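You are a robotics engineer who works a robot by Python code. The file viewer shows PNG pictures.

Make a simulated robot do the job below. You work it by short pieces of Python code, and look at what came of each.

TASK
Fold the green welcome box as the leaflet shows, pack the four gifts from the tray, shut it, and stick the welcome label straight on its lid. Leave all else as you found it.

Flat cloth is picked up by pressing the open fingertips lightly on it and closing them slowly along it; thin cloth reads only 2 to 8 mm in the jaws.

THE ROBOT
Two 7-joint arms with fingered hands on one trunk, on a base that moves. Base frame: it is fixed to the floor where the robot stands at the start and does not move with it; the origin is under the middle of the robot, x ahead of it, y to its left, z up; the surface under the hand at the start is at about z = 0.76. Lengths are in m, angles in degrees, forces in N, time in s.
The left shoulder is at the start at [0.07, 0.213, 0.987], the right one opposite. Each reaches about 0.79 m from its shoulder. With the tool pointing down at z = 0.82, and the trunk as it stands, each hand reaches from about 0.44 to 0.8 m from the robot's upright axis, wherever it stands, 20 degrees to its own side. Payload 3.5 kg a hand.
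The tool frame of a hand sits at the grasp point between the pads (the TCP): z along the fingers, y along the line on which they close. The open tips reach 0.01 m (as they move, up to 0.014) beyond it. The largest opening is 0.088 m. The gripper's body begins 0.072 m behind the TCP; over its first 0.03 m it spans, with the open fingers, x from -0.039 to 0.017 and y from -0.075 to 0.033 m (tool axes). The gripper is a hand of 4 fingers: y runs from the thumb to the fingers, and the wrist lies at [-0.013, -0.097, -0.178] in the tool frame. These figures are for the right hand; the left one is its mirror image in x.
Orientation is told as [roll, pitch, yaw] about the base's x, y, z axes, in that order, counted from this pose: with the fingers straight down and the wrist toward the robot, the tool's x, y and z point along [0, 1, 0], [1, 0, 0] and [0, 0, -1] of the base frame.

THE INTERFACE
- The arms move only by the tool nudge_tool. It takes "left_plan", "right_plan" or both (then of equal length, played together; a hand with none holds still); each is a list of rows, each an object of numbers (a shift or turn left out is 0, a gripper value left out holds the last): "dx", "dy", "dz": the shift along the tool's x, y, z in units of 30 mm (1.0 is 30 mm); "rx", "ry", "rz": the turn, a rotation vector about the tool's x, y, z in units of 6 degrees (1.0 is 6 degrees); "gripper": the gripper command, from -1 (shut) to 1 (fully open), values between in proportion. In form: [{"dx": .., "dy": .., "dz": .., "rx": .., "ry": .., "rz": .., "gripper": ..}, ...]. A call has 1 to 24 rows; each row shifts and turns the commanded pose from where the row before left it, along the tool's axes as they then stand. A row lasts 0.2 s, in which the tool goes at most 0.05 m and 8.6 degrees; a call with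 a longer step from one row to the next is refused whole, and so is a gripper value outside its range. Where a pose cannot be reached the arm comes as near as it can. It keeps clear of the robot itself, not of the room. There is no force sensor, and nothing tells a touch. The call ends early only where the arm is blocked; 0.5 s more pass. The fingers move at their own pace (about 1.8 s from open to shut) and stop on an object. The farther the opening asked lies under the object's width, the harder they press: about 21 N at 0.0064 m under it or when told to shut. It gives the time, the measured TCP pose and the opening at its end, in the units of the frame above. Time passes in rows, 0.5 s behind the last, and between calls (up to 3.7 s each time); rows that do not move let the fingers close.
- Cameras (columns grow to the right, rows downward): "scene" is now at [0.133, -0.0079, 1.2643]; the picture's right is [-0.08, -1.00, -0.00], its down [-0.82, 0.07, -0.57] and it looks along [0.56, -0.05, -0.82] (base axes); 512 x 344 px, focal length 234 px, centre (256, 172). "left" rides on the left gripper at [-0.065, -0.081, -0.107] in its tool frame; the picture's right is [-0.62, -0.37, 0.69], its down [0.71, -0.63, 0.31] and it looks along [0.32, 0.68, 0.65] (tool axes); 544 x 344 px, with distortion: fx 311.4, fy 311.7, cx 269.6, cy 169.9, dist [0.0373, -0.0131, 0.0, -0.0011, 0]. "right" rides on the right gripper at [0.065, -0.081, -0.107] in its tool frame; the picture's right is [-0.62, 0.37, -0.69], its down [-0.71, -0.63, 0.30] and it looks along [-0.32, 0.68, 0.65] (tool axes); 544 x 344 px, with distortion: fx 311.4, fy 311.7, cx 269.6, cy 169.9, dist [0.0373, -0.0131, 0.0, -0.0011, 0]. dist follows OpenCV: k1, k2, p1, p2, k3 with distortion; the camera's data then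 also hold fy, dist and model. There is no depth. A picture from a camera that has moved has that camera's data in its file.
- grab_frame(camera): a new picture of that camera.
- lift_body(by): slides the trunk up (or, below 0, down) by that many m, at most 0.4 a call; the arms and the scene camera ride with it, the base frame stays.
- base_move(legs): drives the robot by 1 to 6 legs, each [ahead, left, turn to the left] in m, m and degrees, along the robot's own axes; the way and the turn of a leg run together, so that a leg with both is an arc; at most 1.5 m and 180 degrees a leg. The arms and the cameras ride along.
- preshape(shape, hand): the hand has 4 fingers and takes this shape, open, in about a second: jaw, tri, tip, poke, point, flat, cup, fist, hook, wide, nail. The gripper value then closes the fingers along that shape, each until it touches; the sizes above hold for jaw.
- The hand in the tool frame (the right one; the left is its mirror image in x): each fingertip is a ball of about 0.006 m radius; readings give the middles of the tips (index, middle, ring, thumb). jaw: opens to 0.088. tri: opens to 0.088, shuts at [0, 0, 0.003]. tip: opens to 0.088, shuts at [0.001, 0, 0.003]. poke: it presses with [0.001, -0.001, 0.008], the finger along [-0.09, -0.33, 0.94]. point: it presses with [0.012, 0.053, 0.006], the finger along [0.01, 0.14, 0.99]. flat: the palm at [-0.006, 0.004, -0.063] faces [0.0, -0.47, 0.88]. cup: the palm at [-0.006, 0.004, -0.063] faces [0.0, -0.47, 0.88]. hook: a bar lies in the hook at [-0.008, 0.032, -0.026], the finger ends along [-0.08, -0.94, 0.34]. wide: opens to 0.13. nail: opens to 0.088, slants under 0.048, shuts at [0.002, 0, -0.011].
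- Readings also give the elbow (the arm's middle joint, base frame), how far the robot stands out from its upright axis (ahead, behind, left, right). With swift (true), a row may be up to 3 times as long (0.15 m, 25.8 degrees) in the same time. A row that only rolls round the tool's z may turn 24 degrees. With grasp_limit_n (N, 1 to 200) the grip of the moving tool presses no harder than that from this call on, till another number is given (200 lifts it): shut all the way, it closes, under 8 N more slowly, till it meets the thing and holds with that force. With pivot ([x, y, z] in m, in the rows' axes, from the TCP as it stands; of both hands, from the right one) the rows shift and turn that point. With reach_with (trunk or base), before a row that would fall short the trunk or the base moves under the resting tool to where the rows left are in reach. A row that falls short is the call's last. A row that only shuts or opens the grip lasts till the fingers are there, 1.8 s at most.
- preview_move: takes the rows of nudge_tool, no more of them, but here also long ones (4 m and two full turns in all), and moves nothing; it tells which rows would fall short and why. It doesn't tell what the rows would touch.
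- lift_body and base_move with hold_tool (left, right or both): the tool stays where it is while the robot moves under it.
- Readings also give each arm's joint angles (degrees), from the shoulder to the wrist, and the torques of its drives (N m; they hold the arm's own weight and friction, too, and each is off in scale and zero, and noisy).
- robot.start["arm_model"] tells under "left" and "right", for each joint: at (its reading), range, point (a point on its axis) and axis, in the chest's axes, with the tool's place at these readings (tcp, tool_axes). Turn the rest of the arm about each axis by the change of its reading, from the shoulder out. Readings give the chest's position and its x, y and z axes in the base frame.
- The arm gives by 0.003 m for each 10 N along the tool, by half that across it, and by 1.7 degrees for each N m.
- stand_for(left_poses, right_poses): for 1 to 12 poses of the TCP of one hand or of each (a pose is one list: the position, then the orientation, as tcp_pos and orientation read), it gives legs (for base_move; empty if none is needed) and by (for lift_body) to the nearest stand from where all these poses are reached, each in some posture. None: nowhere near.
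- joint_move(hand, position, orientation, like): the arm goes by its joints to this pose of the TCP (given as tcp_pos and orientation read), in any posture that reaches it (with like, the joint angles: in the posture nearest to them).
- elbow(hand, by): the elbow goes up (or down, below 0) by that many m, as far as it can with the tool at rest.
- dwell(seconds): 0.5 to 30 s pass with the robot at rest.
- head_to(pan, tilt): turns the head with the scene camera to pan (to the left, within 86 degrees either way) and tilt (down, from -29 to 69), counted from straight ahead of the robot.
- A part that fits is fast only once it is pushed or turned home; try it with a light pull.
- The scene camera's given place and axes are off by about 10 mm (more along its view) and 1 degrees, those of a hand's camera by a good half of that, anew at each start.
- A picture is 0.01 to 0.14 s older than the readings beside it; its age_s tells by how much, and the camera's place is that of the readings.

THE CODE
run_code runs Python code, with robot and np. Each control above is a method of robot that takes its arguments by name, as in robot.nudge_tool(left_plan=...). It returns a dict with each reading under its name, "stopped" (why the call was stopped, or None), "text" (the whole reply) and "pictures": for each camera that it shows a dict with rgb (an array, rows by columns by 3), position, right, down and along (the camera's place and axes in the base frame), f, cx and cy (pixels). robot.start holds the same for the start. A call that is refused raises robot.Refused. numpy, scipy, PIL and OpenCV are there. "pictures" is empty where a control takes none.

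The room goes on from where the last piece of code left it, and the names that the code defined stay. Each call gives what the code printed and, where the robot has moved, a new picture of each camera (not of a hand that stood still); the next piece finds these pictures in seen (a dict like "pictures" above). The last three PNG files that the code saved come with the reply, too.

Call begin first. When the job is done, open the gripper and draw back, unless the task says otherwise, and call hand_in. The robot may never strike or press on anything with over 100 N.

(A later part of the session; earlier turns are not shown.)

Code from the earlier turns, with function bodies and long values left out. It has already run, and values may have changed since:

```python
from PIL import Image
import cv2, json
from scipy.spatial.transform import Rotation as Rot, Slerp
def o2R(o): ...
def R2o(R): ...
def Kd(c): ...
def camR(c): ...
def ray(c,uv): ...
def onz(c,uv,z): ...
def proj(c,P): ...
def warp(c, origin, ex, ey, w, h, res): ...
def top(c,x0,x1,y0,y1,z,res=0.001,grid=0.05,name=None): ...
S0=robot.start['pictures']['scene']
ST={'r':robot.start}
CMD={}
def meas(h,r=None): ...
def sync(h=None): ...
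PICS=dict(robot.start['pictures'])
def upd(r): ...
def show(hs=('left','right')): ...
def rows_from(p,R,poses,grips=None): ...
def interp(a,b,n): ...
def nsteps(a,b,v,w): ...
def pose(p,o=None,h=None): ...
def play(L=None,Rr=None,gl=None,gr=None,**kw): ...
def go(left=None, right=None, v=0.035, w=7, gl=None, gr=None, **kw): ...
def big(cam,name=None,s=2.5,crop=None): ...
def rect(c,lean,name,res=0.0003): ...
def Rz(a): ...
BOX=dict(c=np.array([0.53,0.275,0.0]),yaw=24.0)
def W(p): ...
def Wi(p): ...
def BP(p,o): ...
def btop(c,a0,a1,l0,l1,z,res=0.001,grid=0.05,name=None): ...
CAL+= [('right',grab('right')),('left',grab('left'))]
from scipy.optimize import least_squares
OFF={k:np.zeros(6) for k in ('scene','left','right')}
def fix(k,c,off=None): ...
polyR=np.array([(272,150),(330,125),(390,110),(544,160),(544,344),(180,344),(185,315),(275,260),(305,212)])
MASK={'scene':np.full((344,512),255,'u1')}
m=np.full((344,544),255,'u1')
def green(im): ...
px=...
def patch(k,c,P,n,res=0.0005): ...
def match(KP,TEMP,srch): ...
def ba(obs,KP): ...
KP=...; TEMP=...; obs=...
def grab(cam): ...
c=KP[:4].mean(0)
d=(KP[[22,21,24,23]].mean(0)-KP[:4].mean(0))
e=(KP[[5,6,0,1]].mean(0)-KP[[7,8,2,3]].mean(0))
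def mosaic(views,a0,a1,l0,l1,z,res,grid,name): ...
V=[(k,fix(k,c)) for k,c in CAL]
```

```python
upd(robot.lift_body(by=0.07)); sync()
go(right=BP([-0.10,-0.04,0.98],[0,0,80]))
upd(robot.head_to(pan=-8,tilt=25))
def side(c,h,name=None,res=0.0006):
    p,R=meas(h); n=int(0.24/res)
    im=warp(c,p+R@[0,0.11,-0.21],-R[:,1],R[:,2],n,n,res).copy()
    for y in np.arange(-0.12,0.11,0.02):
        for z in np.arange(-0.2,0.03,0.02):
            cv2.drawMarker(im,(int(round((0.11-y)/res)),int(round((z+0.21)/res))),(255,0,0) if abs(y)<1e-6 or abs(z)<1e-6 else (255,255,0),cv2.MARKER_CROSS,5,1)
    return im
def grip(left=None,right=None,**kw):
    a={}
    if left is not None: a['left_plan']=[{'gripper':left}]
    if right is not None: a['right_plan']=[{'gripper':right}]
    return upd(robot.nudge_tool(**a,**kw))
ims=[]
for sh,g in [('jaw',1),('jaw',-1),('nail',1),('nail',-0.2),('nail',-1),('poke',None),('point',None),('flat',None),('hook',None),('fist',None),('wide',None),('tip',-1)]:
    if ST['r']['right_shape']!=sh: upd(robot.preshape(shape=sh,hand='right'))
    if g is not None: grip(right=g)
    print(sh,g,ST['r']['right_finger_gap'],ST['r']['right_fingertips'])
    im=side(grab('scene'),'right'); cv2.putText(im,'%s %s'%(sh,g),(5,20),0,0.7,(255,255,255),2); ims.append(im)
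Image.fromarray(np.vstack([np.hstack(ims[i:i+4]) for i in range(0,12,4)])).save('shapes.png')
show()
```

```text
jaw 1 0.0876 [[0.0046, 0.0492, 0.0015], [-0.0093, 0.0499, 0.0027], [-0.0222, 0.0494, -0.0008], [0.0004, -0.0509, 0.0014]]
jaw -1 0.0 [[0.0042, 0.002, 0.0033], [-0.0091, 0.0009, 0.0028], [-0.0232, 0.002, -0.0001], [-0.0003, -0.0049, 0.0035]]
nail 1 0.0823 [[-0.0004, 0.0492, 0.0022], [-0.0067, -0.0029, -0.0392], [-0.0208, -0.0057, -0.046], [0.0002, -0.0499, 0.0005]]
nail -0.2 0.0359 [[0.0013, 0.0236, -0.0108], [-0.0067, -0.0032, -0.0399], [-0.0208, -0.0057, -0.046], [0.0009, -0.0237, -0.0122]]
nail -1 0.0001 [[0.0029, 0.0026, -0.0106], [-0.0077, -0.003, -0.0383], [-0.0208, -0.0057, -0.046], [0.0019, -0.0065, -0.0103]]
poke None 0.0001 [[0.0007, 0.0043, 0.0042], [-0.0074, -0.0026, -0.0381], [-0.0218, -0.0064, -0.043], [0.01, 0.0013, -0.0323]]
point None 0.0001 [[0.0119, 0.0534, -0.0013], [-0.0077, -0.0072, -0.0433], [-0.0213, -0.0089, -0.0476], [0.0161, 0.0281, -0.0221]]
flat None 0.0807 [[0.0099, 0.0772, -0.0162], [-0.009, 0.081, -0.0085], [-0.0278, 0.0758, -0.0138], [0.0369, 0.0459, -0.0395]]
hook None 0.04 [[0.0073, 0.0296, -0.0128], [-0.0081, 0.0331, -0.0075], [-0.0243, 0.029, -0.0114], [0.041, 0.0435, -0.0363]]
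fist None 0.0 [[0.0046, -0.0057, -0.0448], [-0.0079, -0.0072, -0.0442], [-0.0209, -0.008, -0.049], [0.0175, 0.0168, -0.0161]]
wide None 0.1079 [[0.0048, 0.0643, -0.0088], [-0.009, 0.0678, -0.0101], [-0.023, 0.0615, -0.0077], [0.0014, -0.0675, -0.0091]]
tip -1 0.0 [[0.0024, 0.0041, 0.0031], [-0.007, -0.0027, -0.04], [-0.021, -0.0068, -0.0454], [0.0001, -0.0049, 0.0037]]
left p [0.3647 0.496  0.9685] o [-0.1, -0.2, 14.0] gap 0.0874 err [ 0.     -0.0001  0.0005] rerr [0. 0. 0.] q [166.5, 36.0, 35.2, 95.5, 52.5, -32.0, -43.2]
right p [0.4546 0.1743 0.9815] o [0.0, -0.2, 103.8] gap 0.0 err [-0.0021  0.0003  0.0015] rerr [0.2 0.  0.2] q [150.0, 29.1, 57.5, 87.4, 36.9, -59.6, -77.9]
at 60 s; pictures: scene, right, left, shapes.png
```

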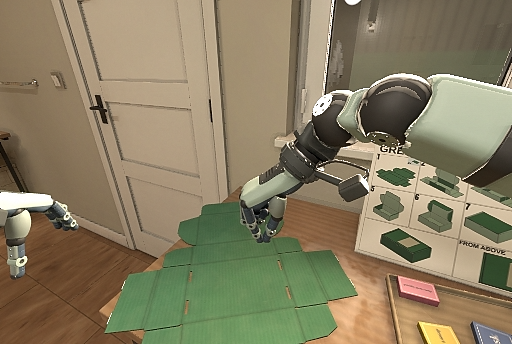

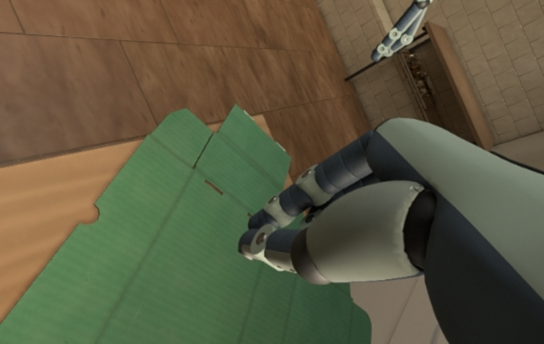

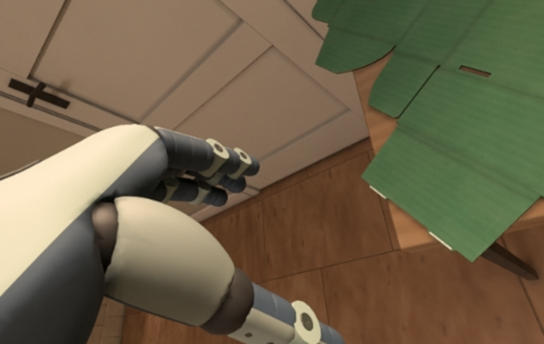

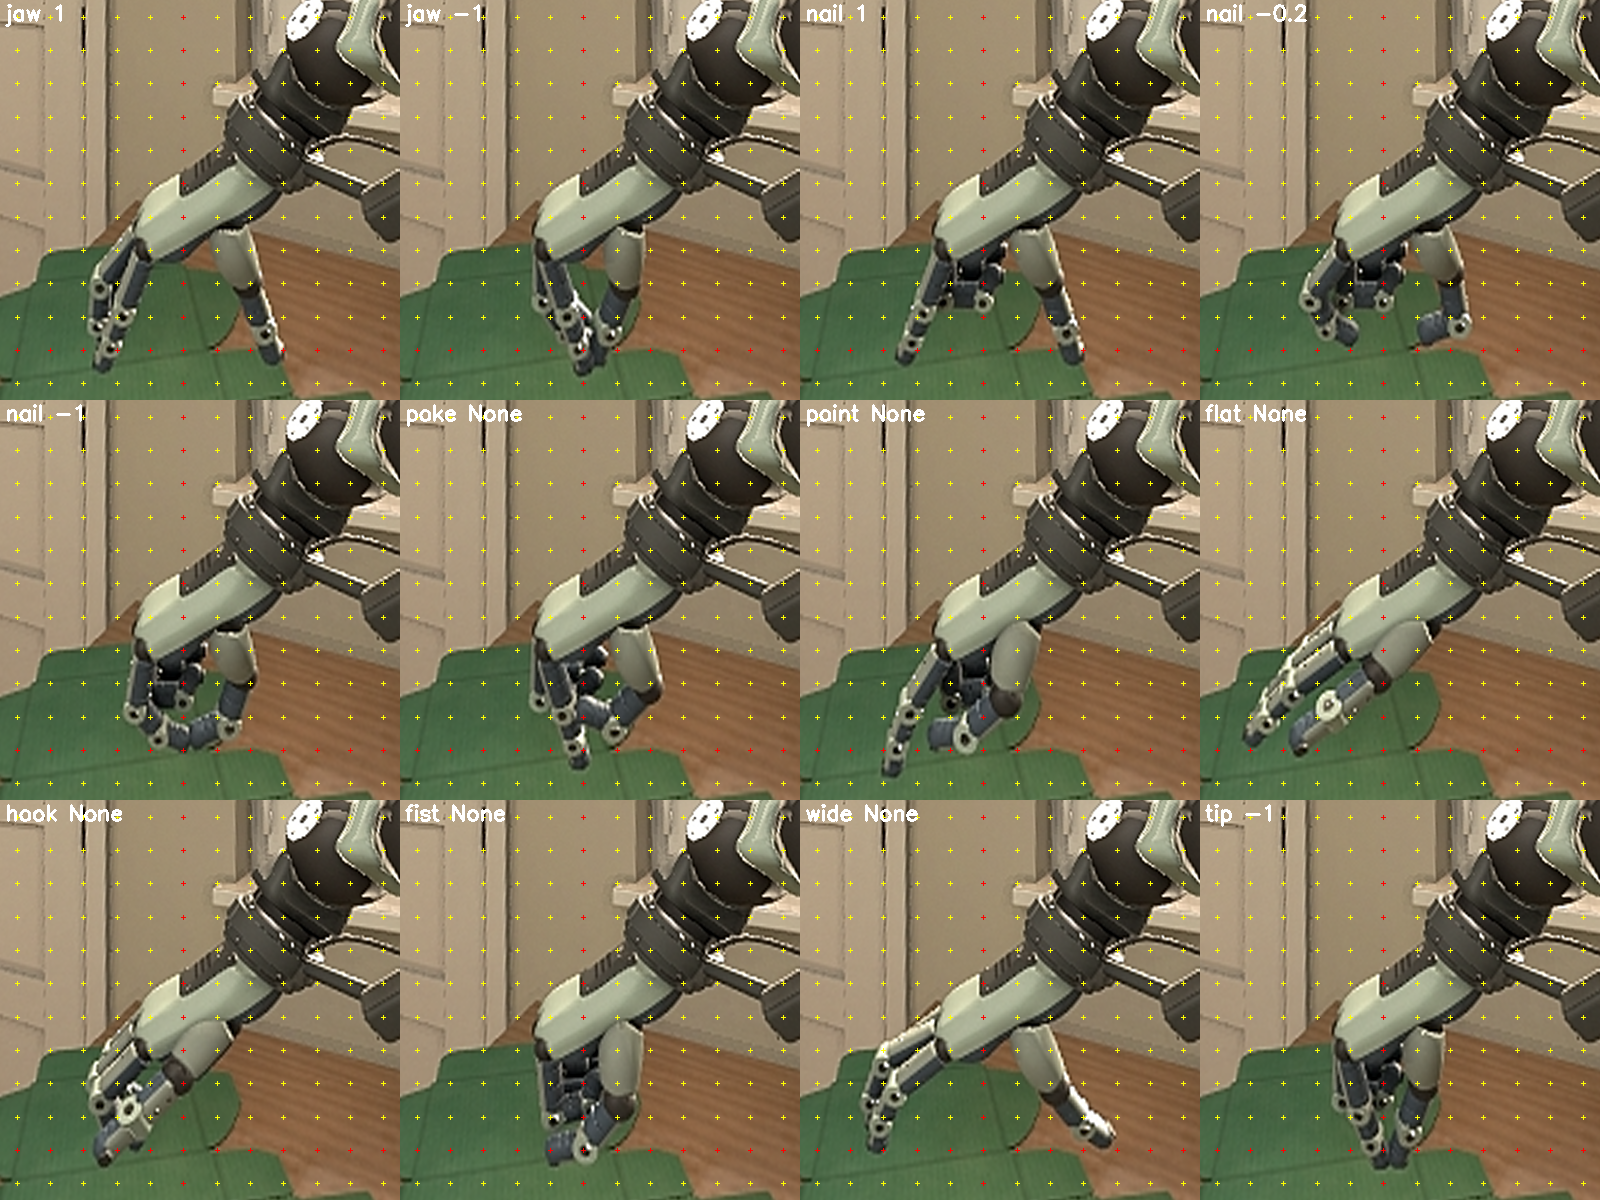

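```python
AM=robot.start['arm_model']
def fk(h,q):
    m=AM[h]; R=np.eye(3); t=np.zeros(3); pts=[];axs=[]
    for i in range(7):
        p=R@np.array(m['point'][i])+t; a=R@np.array(m['axis'][i]); a/=np.linalg.norm(a)
        pts.append(p);axs.append(a)
        Q=Rot.from_rotvec(a*np.radians(q[i]-m['at'][i])).as_matrix()
        R=Q@R; t=Q@(t-p)+p
    return R@np.array(m['tcp'])+t,R@np.array(m['tool_axes']).T,np.array(pts),np.array(axs)
def chest(r=None):
    r=r or ST['r']; return np.array(r['chest position']),np.array(r['chest axes']).T
def force(h,r0,r=None,pt=(0,0,0)):
    r=r or ST['r']; p,R,pts,axs=fk(h,r[h+'_joint angles']); p=p+R@np.array(pt)
    J=np.cross(axs,p-pts); dt=np.array(r[h+'_joint torques'])-np.array(r0[h+'_joint torques'])
    w=1/np.array([.6,.6,.4,.4,.1,.06,.04])
    F=-np.linalg.lstsq(J*w[:,None],dt*w,rcond=None)[0]
    return (chest(r)[1]@F)@Rz(BOX['yaw'])
def tips(h,r=None):
    r=r or ST['r']; p,R=meas(h,r); return np.array([Wi(p+R@np.array(t)) for t in r[h+'_fingertips']])
def shift(h,d): return (CMD[h][0]+Rz(BOX['yaw'])@np.array(d,float),CMD[h][1])
def shape(h,s,g=None):
    upd(robot.preshape(shape=s,hand=h))
    if g is not None: grip(**{h:g})
shape('right','jaw',0.0)
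print(ST['r']['right_fingertips'])
upd(robot.head_to(pan=0,tilt=45))
go(right=BP([0.005,-0.04,0.80],[0,0,80])); show(['right'])
go(right=BP([0.005,-0.04,0.780],[0,0,80]),v=0.01); r0=ST['r']; print(tips('right'))
for i in range(7):
    go(right=shift('right',[0,0,-0.0015]))
    F=force('right',r0)
    print(round(CMD['right'][0][2],4),meas('right')[0],tips('right')[:,2],F.round(1),ST['r']['right_joint torques'])
    if F[2]>7: break
```

```text
[[0.0058, 0.0282, 0.0028], [-0.0102, 0.0279, 0.0038], [-0.0231, 0.0288, 0.0001], [0.0, -0.0276, 0.0022]]
right p [0.5523 0.2181 0.804 ] o [0.0, -0.2, 104.0] gap 0.0442 err [-0.0006  0.0021  0.004 ] rerr [0.2 0.  0.4] q [125.1, 23.5, 50.2, 77.2, 25.4, -46.7, -88.6]
[[ 0.0042 -0.0094  0.7794]
 [ 0.0199 -0.0124  0.7785]
 [ 0.0328 -0.0137  0.7822]
 [ 0.     -0.0672  0.78  ]]
0.7785 [0.5522 0.2173 0.7811] [0.7784 0.7774 0.7811 0.7789] [-0.7 -1.7  2.3] [15.33, -1.37, 5.1, -2.68, -0.76, 0.05, 0.05]
0.777 [0.5521 0.2181 0.7783] [0.7756 0.7746 0.7783 0.7761] [-0.6 -2.2  2.6] [14.99, -1.79, 5.37, -2.76, -0.77, 0.05, 0.12]
0.7755 [0.5519 0.2166 0.7764] [0.7736 0.7727 0.7764 0.7742] [-0.9 -1.2  1.7] [15.34, -0.73, 4.72, -3.15, -0.82, 0.09, 0.06]
0.774 [0.5518 0.2189 0.7759] [0.7732 0.7722 0.7759 0.7737] [-0.9 -1.8  2.1] [15.42, -1.9, 5.11, -3.07, -0.81, 0.09, 0.06]
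0.7725 [0.5532 0.2179 0.7736] [0.7708 0.7699 0.7736 0.7714] [-0.3 -1.   1.6] [15.52, -0.74, 5.09, -2.68, -0.73, -0.01, 0.03]
0.771 [0.5522 0.2181 0.7732] [0.7705 0.7695 0.7732 0.771 ] [-0.3 -0.8  2. ] [15.68, -1.85, 4.77, -2.94, -0.62, -0.02, 0.03]
0.7695 [0.5521 0.2184 0.7731] [0.7703 0.7694 0.7731 0.7709] [-0.9 -2.3  5.1] [13.95, -1.96, 4.34, -2.35, -0.58, 0.11, 0.07]
at 70 s; pictures: scene, right
```

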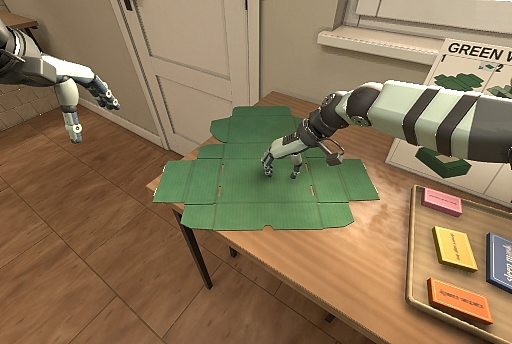

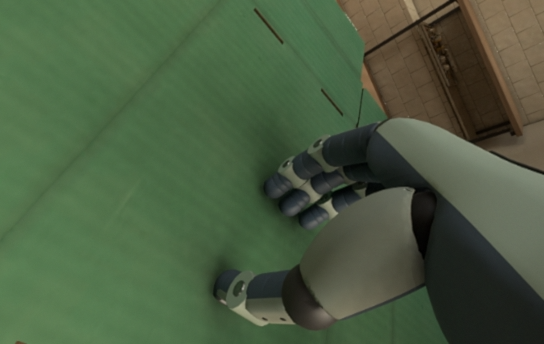

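```python
for i in range(2):
    go(right=shift('right',[0,0,-0.0012]))
    print(round(CMD['right'][0][2],4),meas('right')[0],tips('right')[:,2],force('right',r0).round(1))
RH0=r0
shape('left','nail',-0.1); print(ST['r']['left_fingertips'],ST['r']['left_finger_gap'])
def TP(h,pt,p,o):
    # pose that puts tool point pt at box point p
    P,R=BP(p,o); return (P-R@np.array(pt,float),R)
thumb=np.array(ST['r']['left_fingertips'][3])
go(left=TP('left',thumb,[-0.165,0.05,0.80],[0,-8,-10])); show(['left']); print(tips('left'))
grab('left');grab('right');grab('scene')
big('left',s=2.5)
```

```text
0.7683 [0.5511 0.218  0.7726] [0.7698 0.7704 0.7726 0.7704] [-1.  -1.4  6.2]
0.7671 [0.5511 0.2179 0.773 ] [0.7703 0.7696 0.7731 0.7698] [-0.6 -1.7  8.8]
[[-0.0016, 0.0262, -0.0112], [0.0075, -0.0033, -0.0395], [0.0212, -0.0057, -0.0458], [0.0003, -0.0266, -0.0109]] 0.0402
left p [0.3873 0.236  0.7933] o [-0.1, -8.0, 13.6] gap 0.0408 err [-0.001  -0.0007  0.0004] rerr [-0.1 -0.   0. ] q [145.9, 9.1, 63.1, 131.1, 56.6, 10.7, 18.9]
[[-0.115   0.0388  0.808 ]
 [-0.1461  0.0536  0.8319]
 [-0.1469  0.0676  0.8378]
 [-0.1662  0.0497  0.8004]]
at 78 s; pictures: scene, left, left_big.png
```

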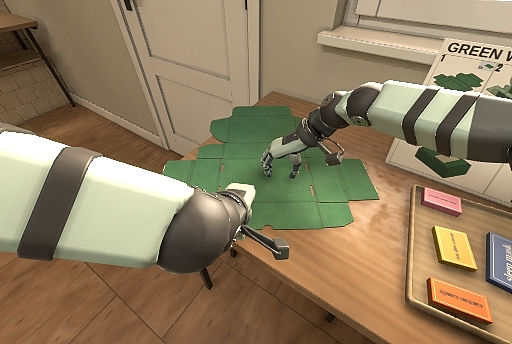

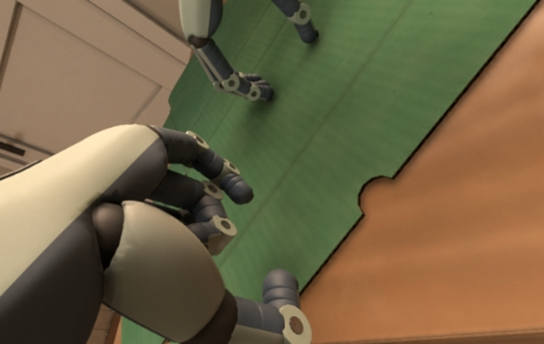

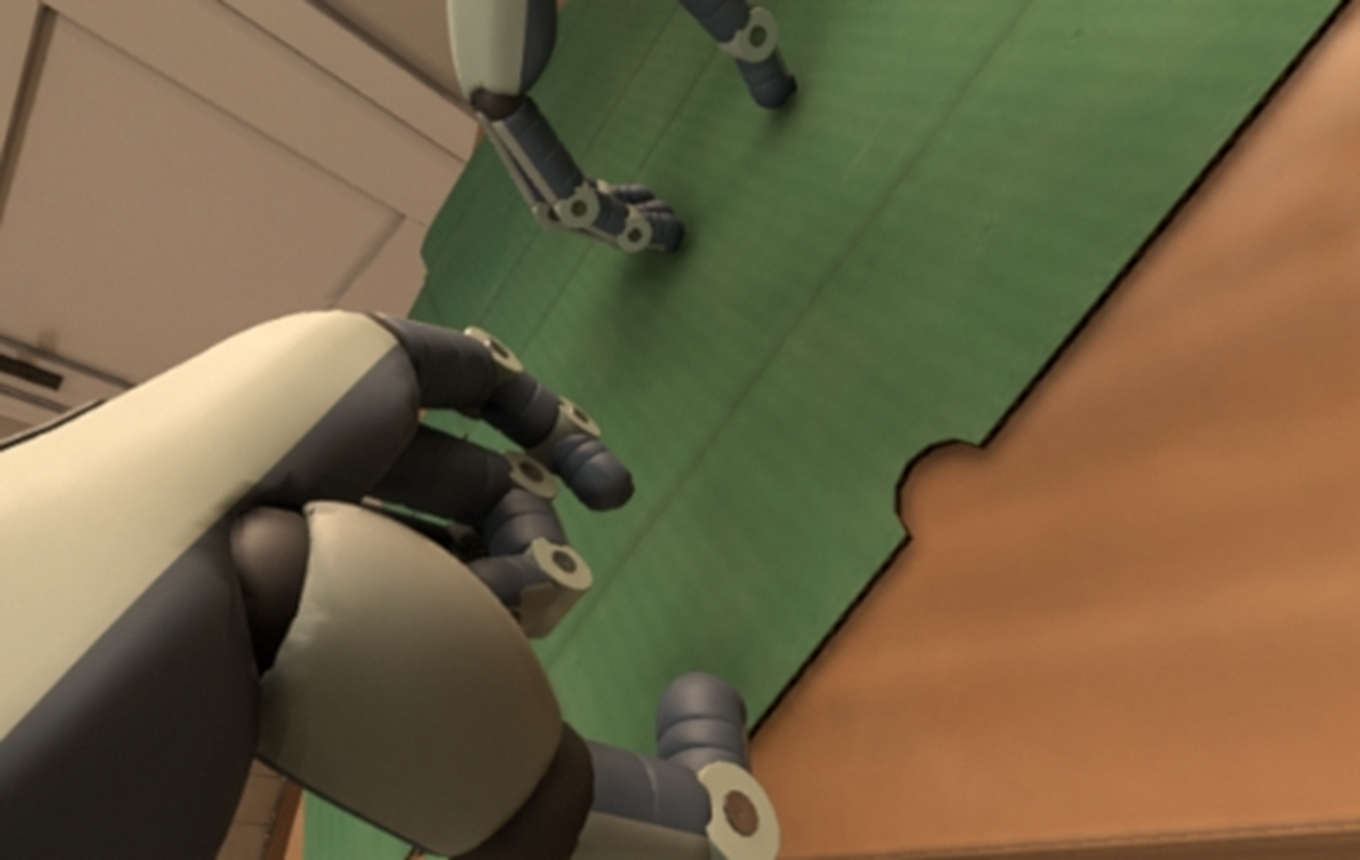

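```python
def touch(h,d,n,fmax=3,ti=3,r0=None,verbose=True):
    d=np.array(d,float); u=d/np.linalg.norm(d)
    if r0 is None:
        go(**{h:shift(h,d)}); r0=ST['r']
    for i in range(n):
        go(**{h:shift(h,d)}); F=force(h,r0)
        if verbose: print(i,'cmd',Wi(CMD[h][0]),'tip',tips(h)[ti],'F',F.round(1),ST['r'][h+'_fingertips'][ti])
        if -F@u>fmax: break
    return r0
go(left=TP('left',thumb,[-0.160,0.04,0.776],[0,-8,-10]),v=0.01)
L0=touch('left',[0,0,-0.0015],9,2.5)
```

```text
0 cmd [-0.1326  0.0349  0.7659] tip [-0.1589  0.0427  0.7748] F [ 2.3 -0.7 -2.6] [0.0003, -0.0266, -0.0109]
1 cmd [-0.1326  0.0349  0.7644] tip [-0.1595  0.0414  0.7724] F [ 0.4 -0.  -0.6] [0.0003, -0.0266, -0.0109]
2 cmd [-0.1326  0.0349  0.7629] tip [-0.1587  0.0422  0.7709] F [ 2.4 -0.8 -2.9] [0.0003, -0.0266, -0.0109]
3 cmd [-0.1326  0.0349  0.7614] tip [-0.1588  0.0408  0.7696] F [ 1.2 -0.5 -1.3] [0.0003, -0.0266, -0.0109]
4 cmd [-0.1326  0.0349  0.7599] tip [-0.1586  0.0403  0.7695] F [ 0.9 -0.5  0.2] [0.0003, -0.0266, -0.0109]
5 cmd [-0.1326  0.0349  0.7584] tip [-0.1596  0.0414  0.7678] F [ 1.1 -0.2 -0.4] [0.0003, -0.0266, -0.0109]
6 cmd [-0.1326  0.0349  0.7569] tip [-0.1595  0.0394  0.7674] F [ 3.  -1.1 -2.3] [-0.0014, -0.0254, -0.0127]
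7 cmd [-0.1326  0.0349  0.7554] tip [-0.1599  0.039   0.7673] F [ 0.8 -1.   2.8] [-0.0014, -0.0254, -0.0127]
at 85 s; pictures: scene, left
```

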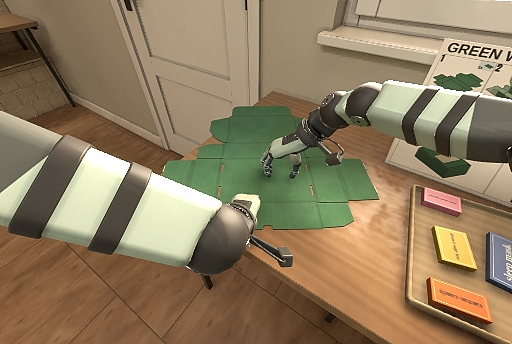

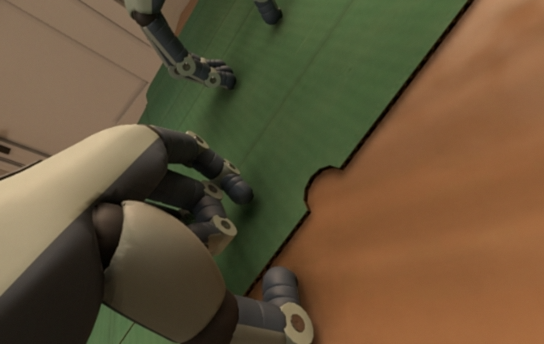

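```python
def sheet(ims,name,n=3,s=1):
    h=max(i.shape[0] for i in ims);w=max(i.shape[1] for i in ims)
    ims=[np.pad(i,((0,h-i.shape[0]),(0,w-i.shape[1]),(0,0))) for i in ims]
    while len(ims)%n: ims.append(np.zeros_like(ims[0]))
    im=Image.fromarray(np.vstack([np.hstack(ims[i:i+n]) for i in range(0,len(ims),n)]))
    im.resize((int(im.width*s),int(im.height*s)),Image.LANCZOS).save(name)
ims=[]
for i in range(6):
    go(left=shift('left',[0.003,0,0]))
    print(i,'cmd',Wi(CMD['left'][0]),'tip',tips('left')[3],'F',force('left',L0).round(1),ST['r']['left_fingertips'][3])
    ims.append(grab('left')['rgb'][130:344,200:460])
sheet(ims,'a.png',3,2)
```

```text
0 cmd [-0.1296  0.0349  0.7554] tip [-0.1562  0.0396  0.7679] F [-2.3 -0.4  5.5] [-0.0014, -0.0254, -0.0127]
1 cmd [-0.1266  0.0349  0.7554] tip [-0.1545  0.0413  0.7659] F [-0.7 -1.3  4.6] [-0.0003, -0.0268, -0.0109]
2 cmd [-0.1236  0.0349  0.7554] tip [-0.1502  0.0417  0.7666] F [-3.  -0.1  5.3] [0.0005, -0.0271, -0.0113]
3 cmd [-0.1206  0.0349  0.7554] tip [-0.1487  0.041   0.7664] F [-1.1 -1.   4.1] [0.0002, -0.027, -0.0121]
4 cmd [-0.1176  0.0349  0.7554] tip [-0.1474  0.0398  0.7659] F [-5.2  1.3  6.1] [-0.0011, -0.027, -0.0102]
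5 cmd [-0.1146  0.0349  0.7554] tip [-0.1459  0.0379  0.7653] F [-5.2  1.9  4.3] [-0.0025, -0.0278, -0.0107]
at 89 s; pictures: scene, right, left, a.png
```

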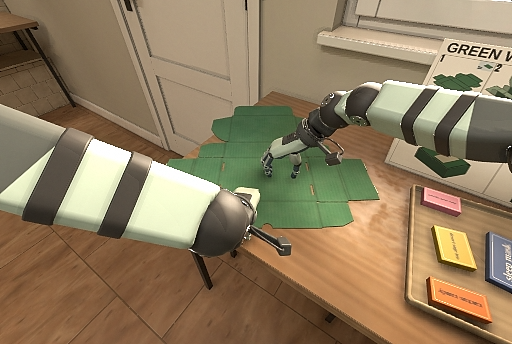

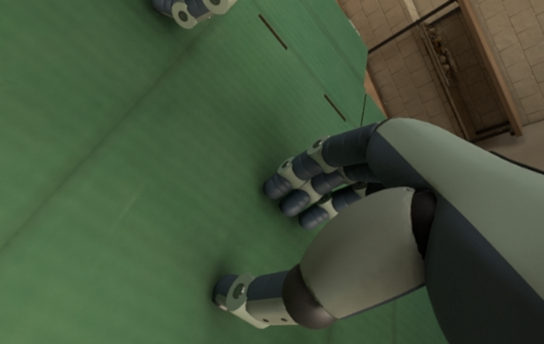

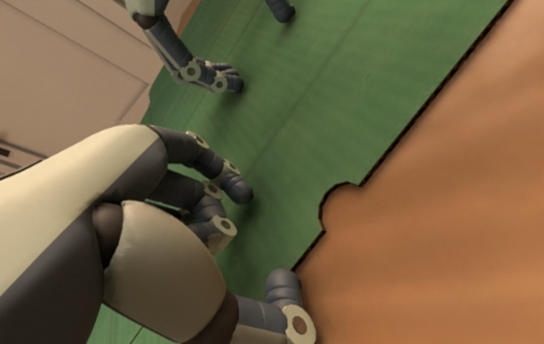

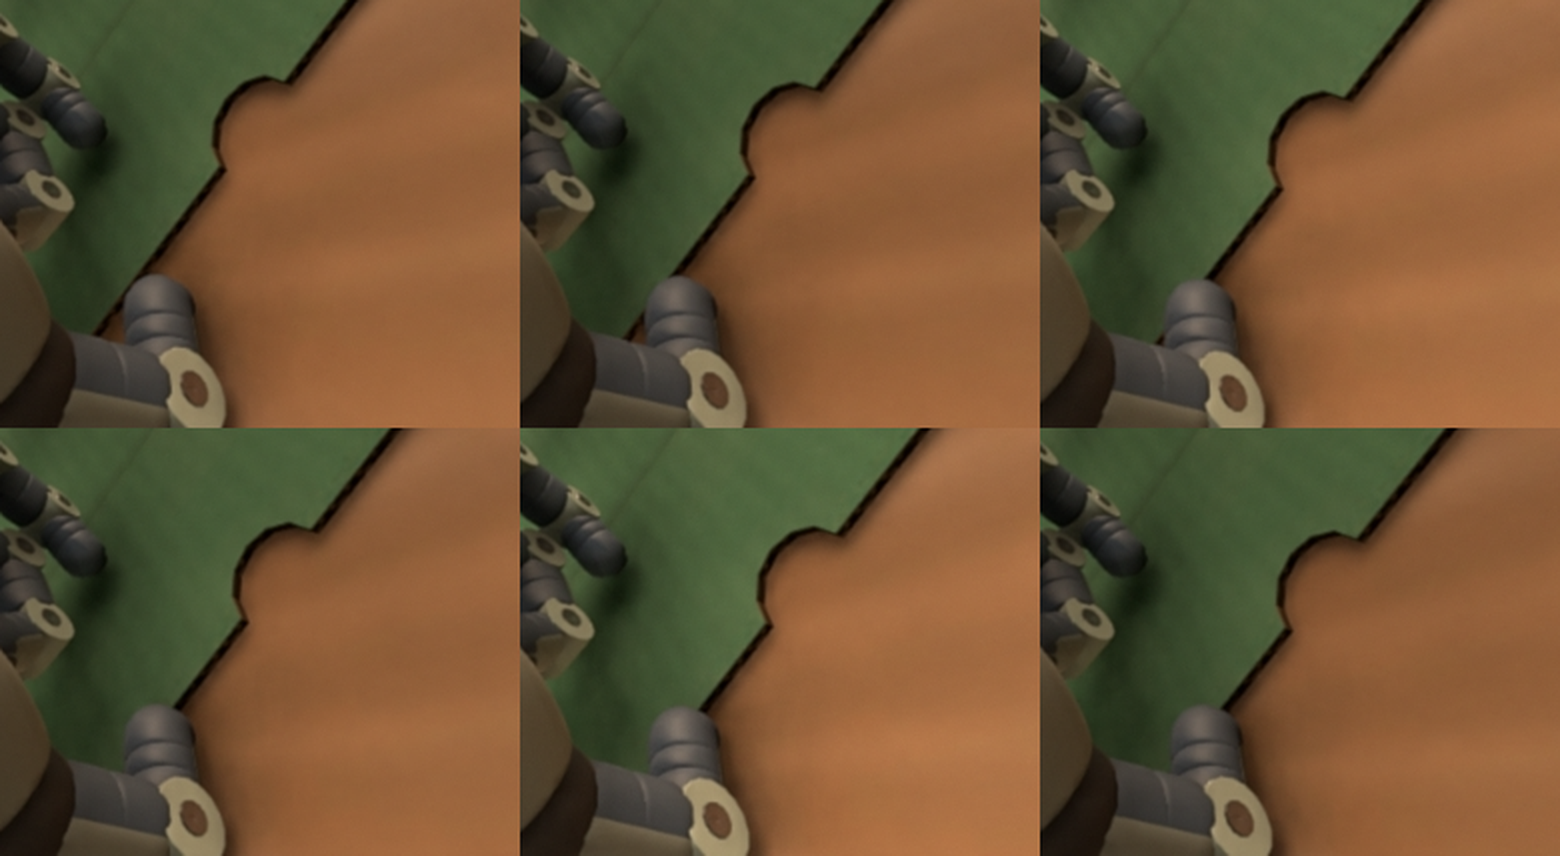

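```python
ims=[]
for i in range(6):
    go(left=shift('left',[0.0,0,0.002]))
    print(i,'cmd',Wi(CMD['left'][0]),'tip',tips('left')[3],'F',force('left',L0).round(1),ST['r']['left_fingertips'][3])
    ims.append(grab('left')['rgb'][130:344,200:460])
sheet(ims,'a.png',3,2)
```

```text
0 cmd [-0.1146  0.0349  0.7574] tip [-0.1434  0.0381  0.7665] F [-2.9  1.1 -0.4] [-0.0035, -0.027, -0.0109]
1 cmd [-0.1146  0.0349  0.7594] tip [-0.1412  0.039   0.7676] F [-0.6  0.2 -4. ] [-0.0026, -0.0256, -0.0115]
2 cmd [-0.1146  0.0349  0.7614] tip [-0.1406  0.0398  0.7706] F [-1.5  0.3 -3.2] [-0.002, -0.0247, -0.0126]
3 cmd [-0.1146  0.0349  0.7634] tip [-0.1385  0.0391  0.7734] F [ 4.  -1.  -4.1] [-0.0011, -0.0247, -0.0116]
4 cmd [-0.1146  0.0349  0.7654] tip [-0.1409  0.0397  0.7746] F [ 4.3 -1.3 -4.6] [-0.0003, -0.0256, -0.0124]
5 cmd [-0.1146  0.0349  0.7674] tip [-0.139   0.0401  0.778 ] F [ 3.  -0.9 -2.8] [-0.0003, -0.0256, -0.0124]
at 93 s; pictures: scene, right, left, a.png
```

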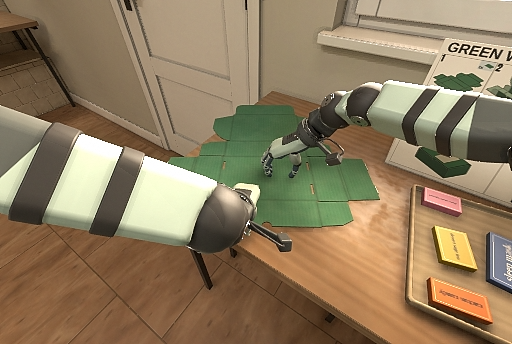

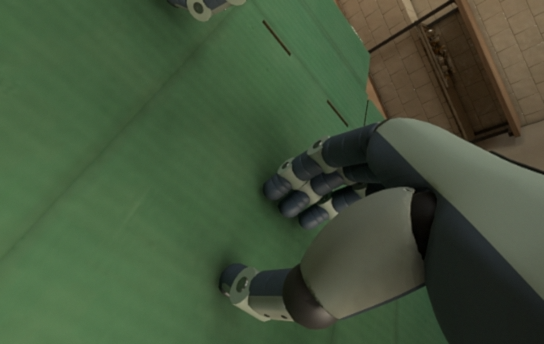

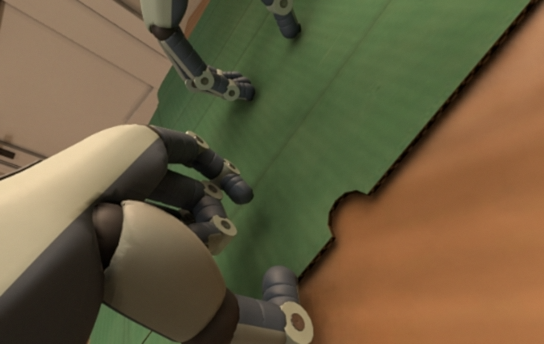

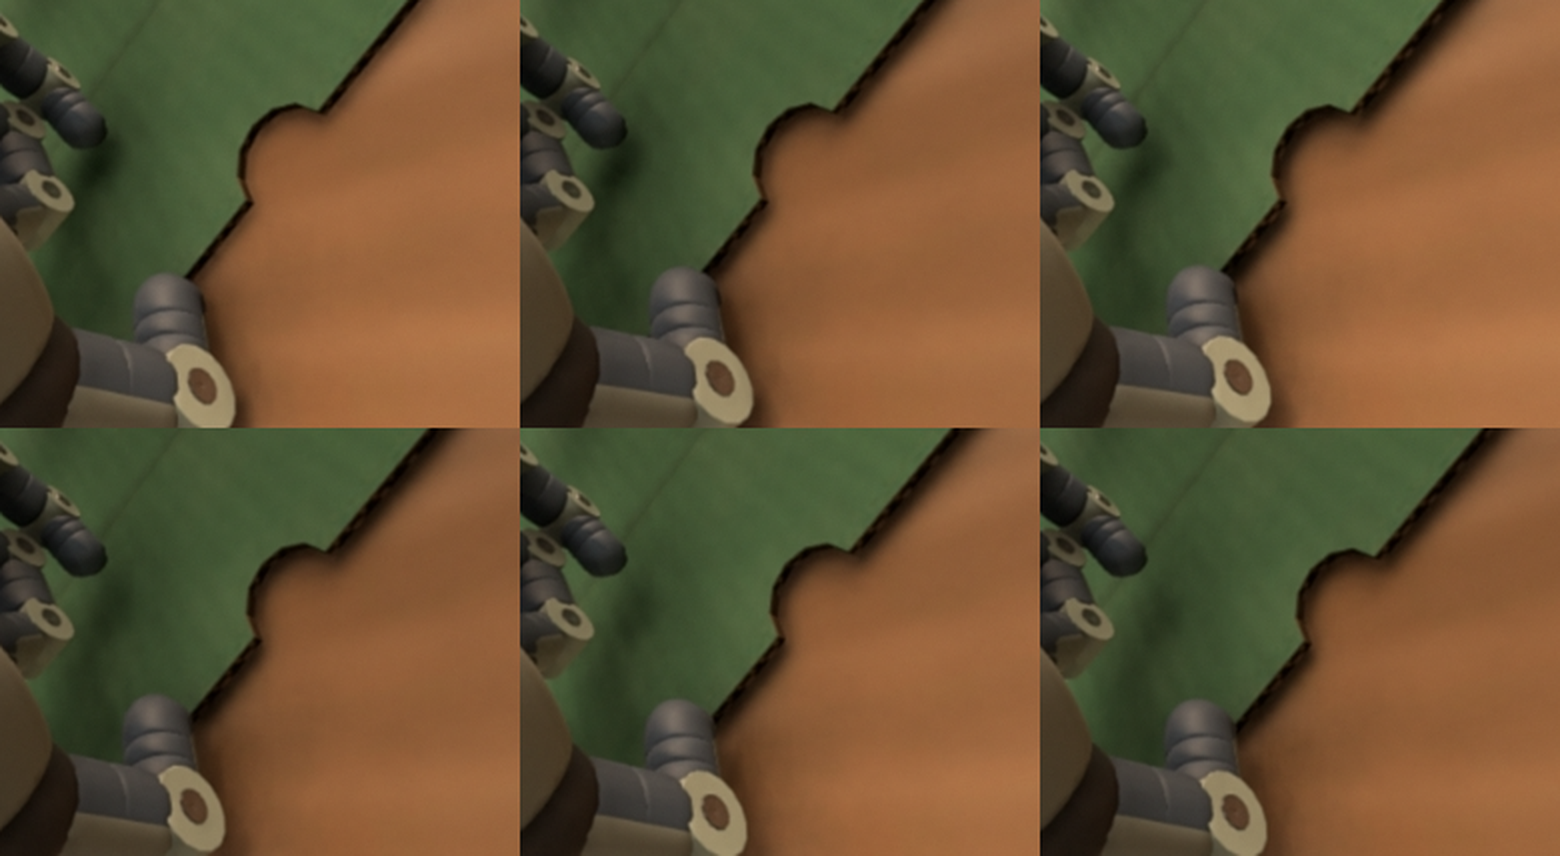

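```python
ZT=0.760; TH=0.003; ZM=ZT+TH/2
def mir(P,sa,sl): return [(a*sa,l*sl) for a,l in P]
PAN={}  # name:(parent, hinge point, hinge axis, polygon)
PAN['base']=(None,None,None,[(-.074,-.116),(.074,-.116),(.074,.116),(-.074,.116)])
notch=[(-.143+.011*np.sin(t),.011*np.cos(t)) for t in np.linspace(0,np.pi,5)]
PAN['F']=('base',(-.074,0),(0,1),[(-.074,-.1125),(-.074,.1125),(-.143,.1125)]+notch+[(-.143,-.1125)])
PAN['B']=('base',(.074,0),(0,-1),[(.074,-.1125),(.074,.1125),(.1428,.1125),(.1428,-.1125)])
ear=[(.0772,.1125),(.0772,.1795),(.081,.183),(.1255,.183),(.1378,.159),(.141,.1125)]
for s,n in((1,'L'),(-1,'R')):
    PAN['eF'+n]=('F',(0,.1125*s),(s,0),mir(ear,-1,s))
    PAN['eB'+n]=('B',(0,.1125*s),(s,0),mir(ear,1,s))
    PAN['S'+n]=('base',(0,.116*s),(s,0),mir([(-.0755,.116),(.0755,.116),(.0755,.185),(-.0755,.185)],1,s))
    PAN['T'+n]=('S'+n,(0,.185*s),(s,0),mir([(-.072,.185),(.072,.185),(.072,.1918),(-.072,.1918)],1,s))
    PAN['I'+n]=('T'+n,(0,.1918*s),(s,0),mir([(-.0718,.1918),(.0718,.1918),(.0688,.259),(.052,.259),(.051,.262),(.028,.262),(.027,.259),(-.027,.259),(-.028,.262),(-.051,.262),(-.052,.259),(-.0688,.259)],1,s))
PAN['lid']=('B',(.1428,0),(0,-1),[(.1428,-.1055),(.1428,.1055),(.288,.1055),(.288,-.1055)])
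dust=[(.1455,.1055),(.149,.119),(.160,.135),(.178,.149),(.206,.165),(.2605,.165),(.281,.1055)]
for s,n in((1,'L'),(-1,'R')): PAN['D'+n]=('lid',(0,.1055*s),(s,0),mir(dust,1,s))
tk=[(.288,.1005),(.330,.1005),(.340,.098),(.3478,.0905),(.3505,.0805)]
PAN['tuck']=('lid',(.288,0),(0,-1),tk+mir(tk,1,-1)[::-1])
ANG={k:0.0 for k in PAN if k!='base'}
ANG.update(pitch=0.0,roll=0.0,dz=0.0)
def frames(A,B):
    Rb=Rz(B['yaw'])@Rot.from_euler('xy',[A['roll'],A['pitch']],degrees=True).as_matrix()
    Fm={'base':(Rb,B['c']+[0,0,ZM+A['dz']/1000])}
    for k,(par,hp,ax,_) in PAN.items():
        if par is None: continue
        Rp,tp=Fm[par]; Q=Rot.from_rotvec(np.r_[ax,0]*np.radians(A[k])).as_matrix(); h=np.r_[hp,0]
        Fm[k]=(Rp@Q,tp+Rp@(h-Q@h))
    return Fm
def ppt(k,a,l,n=0,A=None):
    R,t=frames(A or ANG,BOX)[k]; return Wi(R@np.array([a,l,n])+t)
SLOTS=[[(a0,l0*s),(a1,l0*s),(a1,l1*s),(a0,l1*s)] for s in(1,-1) for a0,a1,l0,l1 in[(.0243,.0548,.1075,.1125),(-.0548,-.0243,.1075,.1125)]]
def edges(step=0.006):
    out=[]
    for k,(par,hp,ax,poly) in PAN.items():
        for pl in [poly]+(SLOTS if k=='base' else []):
            for i in range(len(pl)):
                p,q=np.array(pl[i]),np.array(pl[(i+1)%len(pl)]); L=np.linalg.norm(q-p); n=max(1,int(L/step))
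                for t in (np.arange(n)+.5)/n: out.append((k,np.r_[p+(q-p)*t,0],np.r_[(q-p)/L,0]))
    return out
ED=edges(); EK=np.array([e[0] for e in ED]); EP=np.array([e[1] for e in ED]); ET=np.array([e[2] for e in ED])
def epts(A,B,idx=None,side=None):
    Fm=frames(A,B); ek,ep,et=(EK,EP,ET) if idx is None else (EK[idx],EP[idx],ET[idx])
    P=np.zeros((len(ek),3));T=P.copy();N=P.copy()
    for k,(R,t) in Fm.items():
        m=ek==k; P[m]=ep[m]@R.T+t; T[m]=et[m]@R.T; N[m]=R[:,2]
    return P,T,N
def inpoly(Q,poly):
    poly=np.array(poly); x,y=Q[:,0],Q[:,1]; ins=np.zeros(len(Q),bool)
    for i in range(len(poly)):
        (x1,y1),(x2,y2)=poly[i],poly[i-1]
        if y1!=y2: ins^=((y1>y)!=(y2>y))&(x<(x2-x1)*(y-y1)/(y2-y1)+x1)
    return ins
def selfvis(o,P,A,B):
    vis=np.ones(len(P),bool); D=np.linalg.norm(P-o,axis=1)
    for k,(R,t) in frames(A,B).items():
        ol=(o-t)@R; Pl=(P-t)@R; s=ol[2]/(ol[2]-Pl[:,2]+1e-12)
        Q=ol+(Pl-ol)*s[:,None]
        vis&=~((s>0)&((1-s)*D>0.002)&inpoly(Q,PAN[k][3])&(EK!=k))
    return vis
def handcaps(h,p,R,ft):
    sx=1 if h=='right' else -1; T=lambda v:p+R@np.array([v[0]*sx,v[1],v[2]])
    C=[]
    for i,kx in enumerate([0.006,-0.009,-0.024]):
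        tp=p+R@np.array(ft[i]); kn=T([kx,0.022,-0.066]); L=np.linalg.norm(tp-kn)
        mid=(tp+kn)/2+np.cross(R[:,0],(kn-tp)/L)*np.sqrt(max(0.036**2-L*L/4,0))*0.8
        C+=[(kn,mid,0.008),(mid,tp,0.0065),(kn,T([kx,-0.05,-0.11]),0.013)]
    tp=p+R@np.array(ft[3]); kn=T([0.002,-0.028,-0.072]); L=np.linalg.norm(tp-kn)
    mid=(tp*0.6+kn*0.4)-np.cross(R[:,0],(kn-tp)/L)*np.sqrt(max(0.040**2-L*L/4,0))*0.8
    C+=[(kn,mid,0.011),(mid,tp,0.007),(T([-.01,-.05,-.115]),T([-.013,-.097,-.178]),0.034),(T([.07,-.088,-.115]),T([.075,-.095,-.122]),0.024),(T([.07,-.09,-.12]),T([0,-.07,-.14]),0.01)]
    return C
def armcaps(h,q,ch=None):
    cp,cR=ch or chest(); _,_,pts,_=fk(h,q); pts=pts@cR.T+cp
    return [(pts[1],pts[3],0.06),(pts[3],pts[4],0.055),(pts[4],pts[5],0.048)]
def caps(r=None):
    r=r or ST['r']; C=[]
    for h in('left','right'): C+=handcaps(h,*meas(h,r),r[h+'_fingertips'])+armcaps(h,r[h+'_joint angles'],chest(r))
    return C
def capvis(o,P,C,margin=0.003):
    vis=np.ones(len(P),bool); d=P-o; D=np.linalg.norm(d,axis=1); d=d/D[:,None]
    for a,b,rad in C:
        for t in np.linspace(0,1,max(2,int(np.linalg.norm(b-a)/rad*2)+1)):
            c=a+(b-a)*t
            if np.linalg.norm(c-o)<rad+0.012: continue
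            s=np.clip(d@(c-o),0,D); vis&=np.linalg.norm(o+d*s[:,None]-c,axis=1)>rad+margin
    return vis
def snap(cams=('scene','left','right')):
    C=caps(); return [(k,grab(k),C) for k in cams]
def visible(k,c,C,A,B):
    P,T,N=epts(A,B); o=c['position']; P=P+N*(TH/2*np.sign(((o-P)*N).sum(1)))[:,None]
    q=(P-o)@camR(c); ok=(q[:,2]>0.02)&(np.hypot(q[:,0],q[:,1])<1.5*q[:,2]); uv=proj(c,P); h,w=c['rgb'].shape[:2]
    ok&=(uv[:,0]>3)&(uv[:,0]<w-4)&(uv[:,1]>3)&(uv[:,1]<h-4)
    return ok&selfvis(o,P,A,B)&capvis(o,P,C),P,T,N,uv
def overlay(V,name='ov.png',s=2,A=None,B=None,crop=True):
    ims=[]
    for k,c,C in V:
        ok,P,T,N,uv=visible(k,c,C,A or ANG,B or BOX); ss=s*(1.5 if k=='scene' else 1)
        im=cv2.resize(c['rgb'],None,fx=ss,fy=ss,interpolation=cv2.INTER_CUBIC)
        for u in uv[ok]: cv2.circle(im,tuple(int(round(x)) for x in (u+.5)*ss-.5),1,(255,0,255),-1)
        if k=='scene':
            m=(proj(c,W([0.03,0,0.81]))[0]*ss).astype(int); hh,ww=int(344*s),int(544*s)
            x0=int(np.clip(m[0]-ww//2,0,im.shape[1]-ww)); y0=int(np.clip(m[1]-hh//2,0,im.shape[0]-hh)); im=im[y0:y0+hh,x0:x0+ww]
        ims.append(im)
    sheet(ims,name,1 if len(ims)<3 else 2)
def fit(V,free=(),posefree=True,srch=(8,5,3,2),quiet=False):
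    from scipy.ndimage import map_coordinates
    names=list(free); c0=BOX['c'].copy(); y0=BOX['yaw']
    def unpack(x):
        A=dict(ANG); A.update(zip(names,x[3:])); return A,dict(c=c0+[x[0]/1000,x[1]/1000,0],yaw=y0+x[2])
    x=np.r_[0,0,0,[ANG[n] for n in names]]; x00=x.copy()
    for sr in srch:
        A,B=unpack(x); obs=[]
        for k,c,C in V:
            ok,P,T,N,uv=visible(k,c,C,A,B); idx=np.where(ok)[0]
            if len(idx)<3: continue
            t=proj(c,P[idx]+T[idx]*0.001)-uv[idx]; t/=np.linalg.norm(t,axis=1,keepdims=True)+1e-9; n=np.c_[-t[:,1],t[:,0]]
            ds=np.arange(-sr-1.5,sr+1.51,0.5); im=np.log(c['rgb'].astype('f4')+12)
            prof=0
            for e in(-1.5,0,1.5):
                Q=uv[idx][:,None]+n[:,None]*ds[None,:,None]+t[:,None]*e
                prof=prof+np.stack([map_coordinates(im[...,ch],[Q[...,1],Q[...,0]],order=1,mode='nearest') for ch in range(3)],-1)/3
            gr=np.clip(prof[...,1]-prof[...,0],-0.05,0.2); lum=prof.mean(-1)
            g=4*np.abs(gr[:,4:]-gr[:,:-4])+np.abs(lum[:,4:]-lum[:,:-4]); d2=ds[2:-2]
            isg=np.maximum(gr[:,4:],gr[:,:-4])>0.1
            sc=g*isg*np.exp(-d2**2/(2*(sr*0.9)**2)); j=sc.argmax(1); ar=np.arange(len(j)); gm=g[ar,j]
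            good=(gm>0.12)&(j>0)&(j<len(d2)-1)&(sc[ar,j]>0)
            sg=np.sign(((c['position']-P[idx])*N[idx]).sum(1))
            obs.append((c,idx[good],sg[good],(uv[idx]+n*d2[j][:,None])[good],n[good],np.minimum(gm[good],0.5)/0.5))
        def res(x):
            A,B=unpack(x); out=[(x[:3])*(0.01 if posefree else 100),(x[3:]-x00[3:])*0.01]; Pa,_,Na=epts(A,B)
            for c,idx,sg,u,n,w in obs:
                if len(idx): out.append(((proj(c,Pa[idx]+Na[idx]*(TH/2*sg)[:,None])-u)*n).sum(1)*w)
            return np.concatenate(out)
        s=least_squares(res,x,loss='cauchy',f_scale=max(0.6,sr/4),diff_step=None,x_scale=1.0,max_nfev=15); x=s.x
    A,B=unpack(x); d=Wi(B['c']); ANG.update(A); BOX.update(B)
    if not quiet: print('moved a,l mm',(d[:2]*1000).round(1),'dyaw %.1f'%x[2],'box',BOX['c'][:2],'%.1f'%BOX['yaw'],{n:round(float(ANG[n]),1) for n in names},'n',len(s.fun),'med %.2f'%np.median(np.abs(s.fun)))
V=snap(); ANG['F']=5
fit(V,['F']); overlay(V,s=1.4); print(tips('left')[3],ppt('F',-.143,0.04))
```

```text
moved a,l mm [ 5.4 -1.3] dyaw -2.1 box [0.5379 0.2516] 21.5 {'F': 3.9} n 562 med 0.31
[-0.1458  0.0362  0.778 ] [-0.1428  0.04    0.7662]
at 93 s; pictures: ov.png
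```

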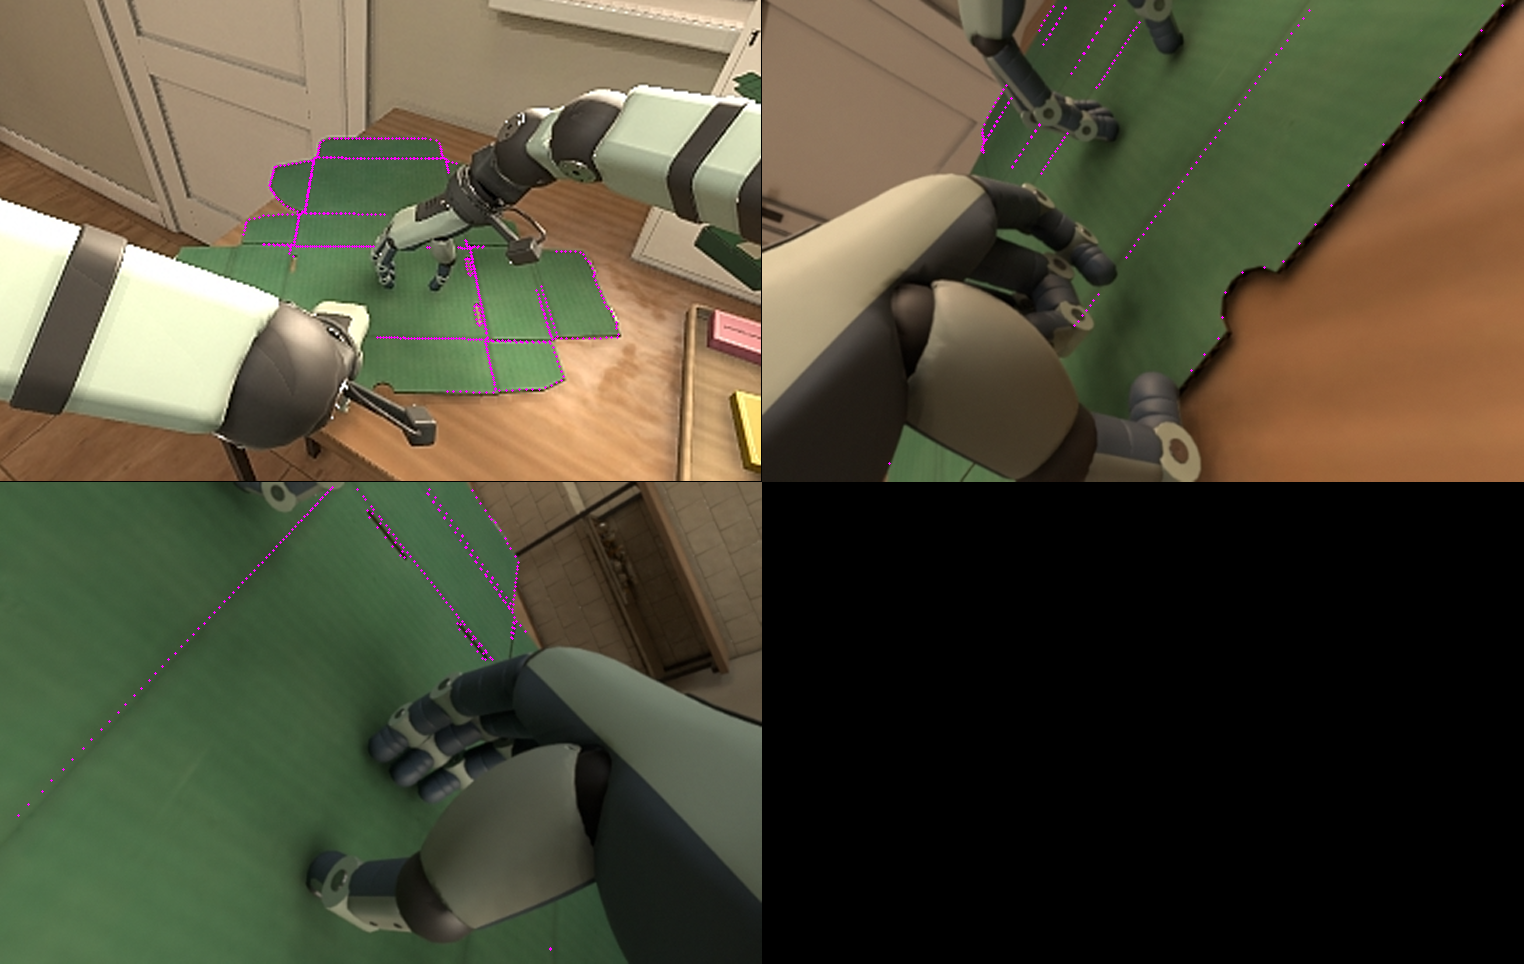

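```python
go(left=shift('left',[-0.018,0,0.0]),v=0.006)
V=snap(); fit(V,['F']); overlay(V[1:2],s=2); print(tips('left')[3],ppt('F',-.143,0.04))
print(force('right',RH0))
```

```text
moved a,l mm [ 0.4 -0.6] dyaw 0.1 box [0.5384 0.2512] 21.7 {'F': 2.1} n 662 med 0.43
[-0.1649  0.0373  0.7777] [-0.143   0.04    0.7641]
[0.5325 0.198  7.2499]
at 94 s; pictures: scene, left, ov.png
```

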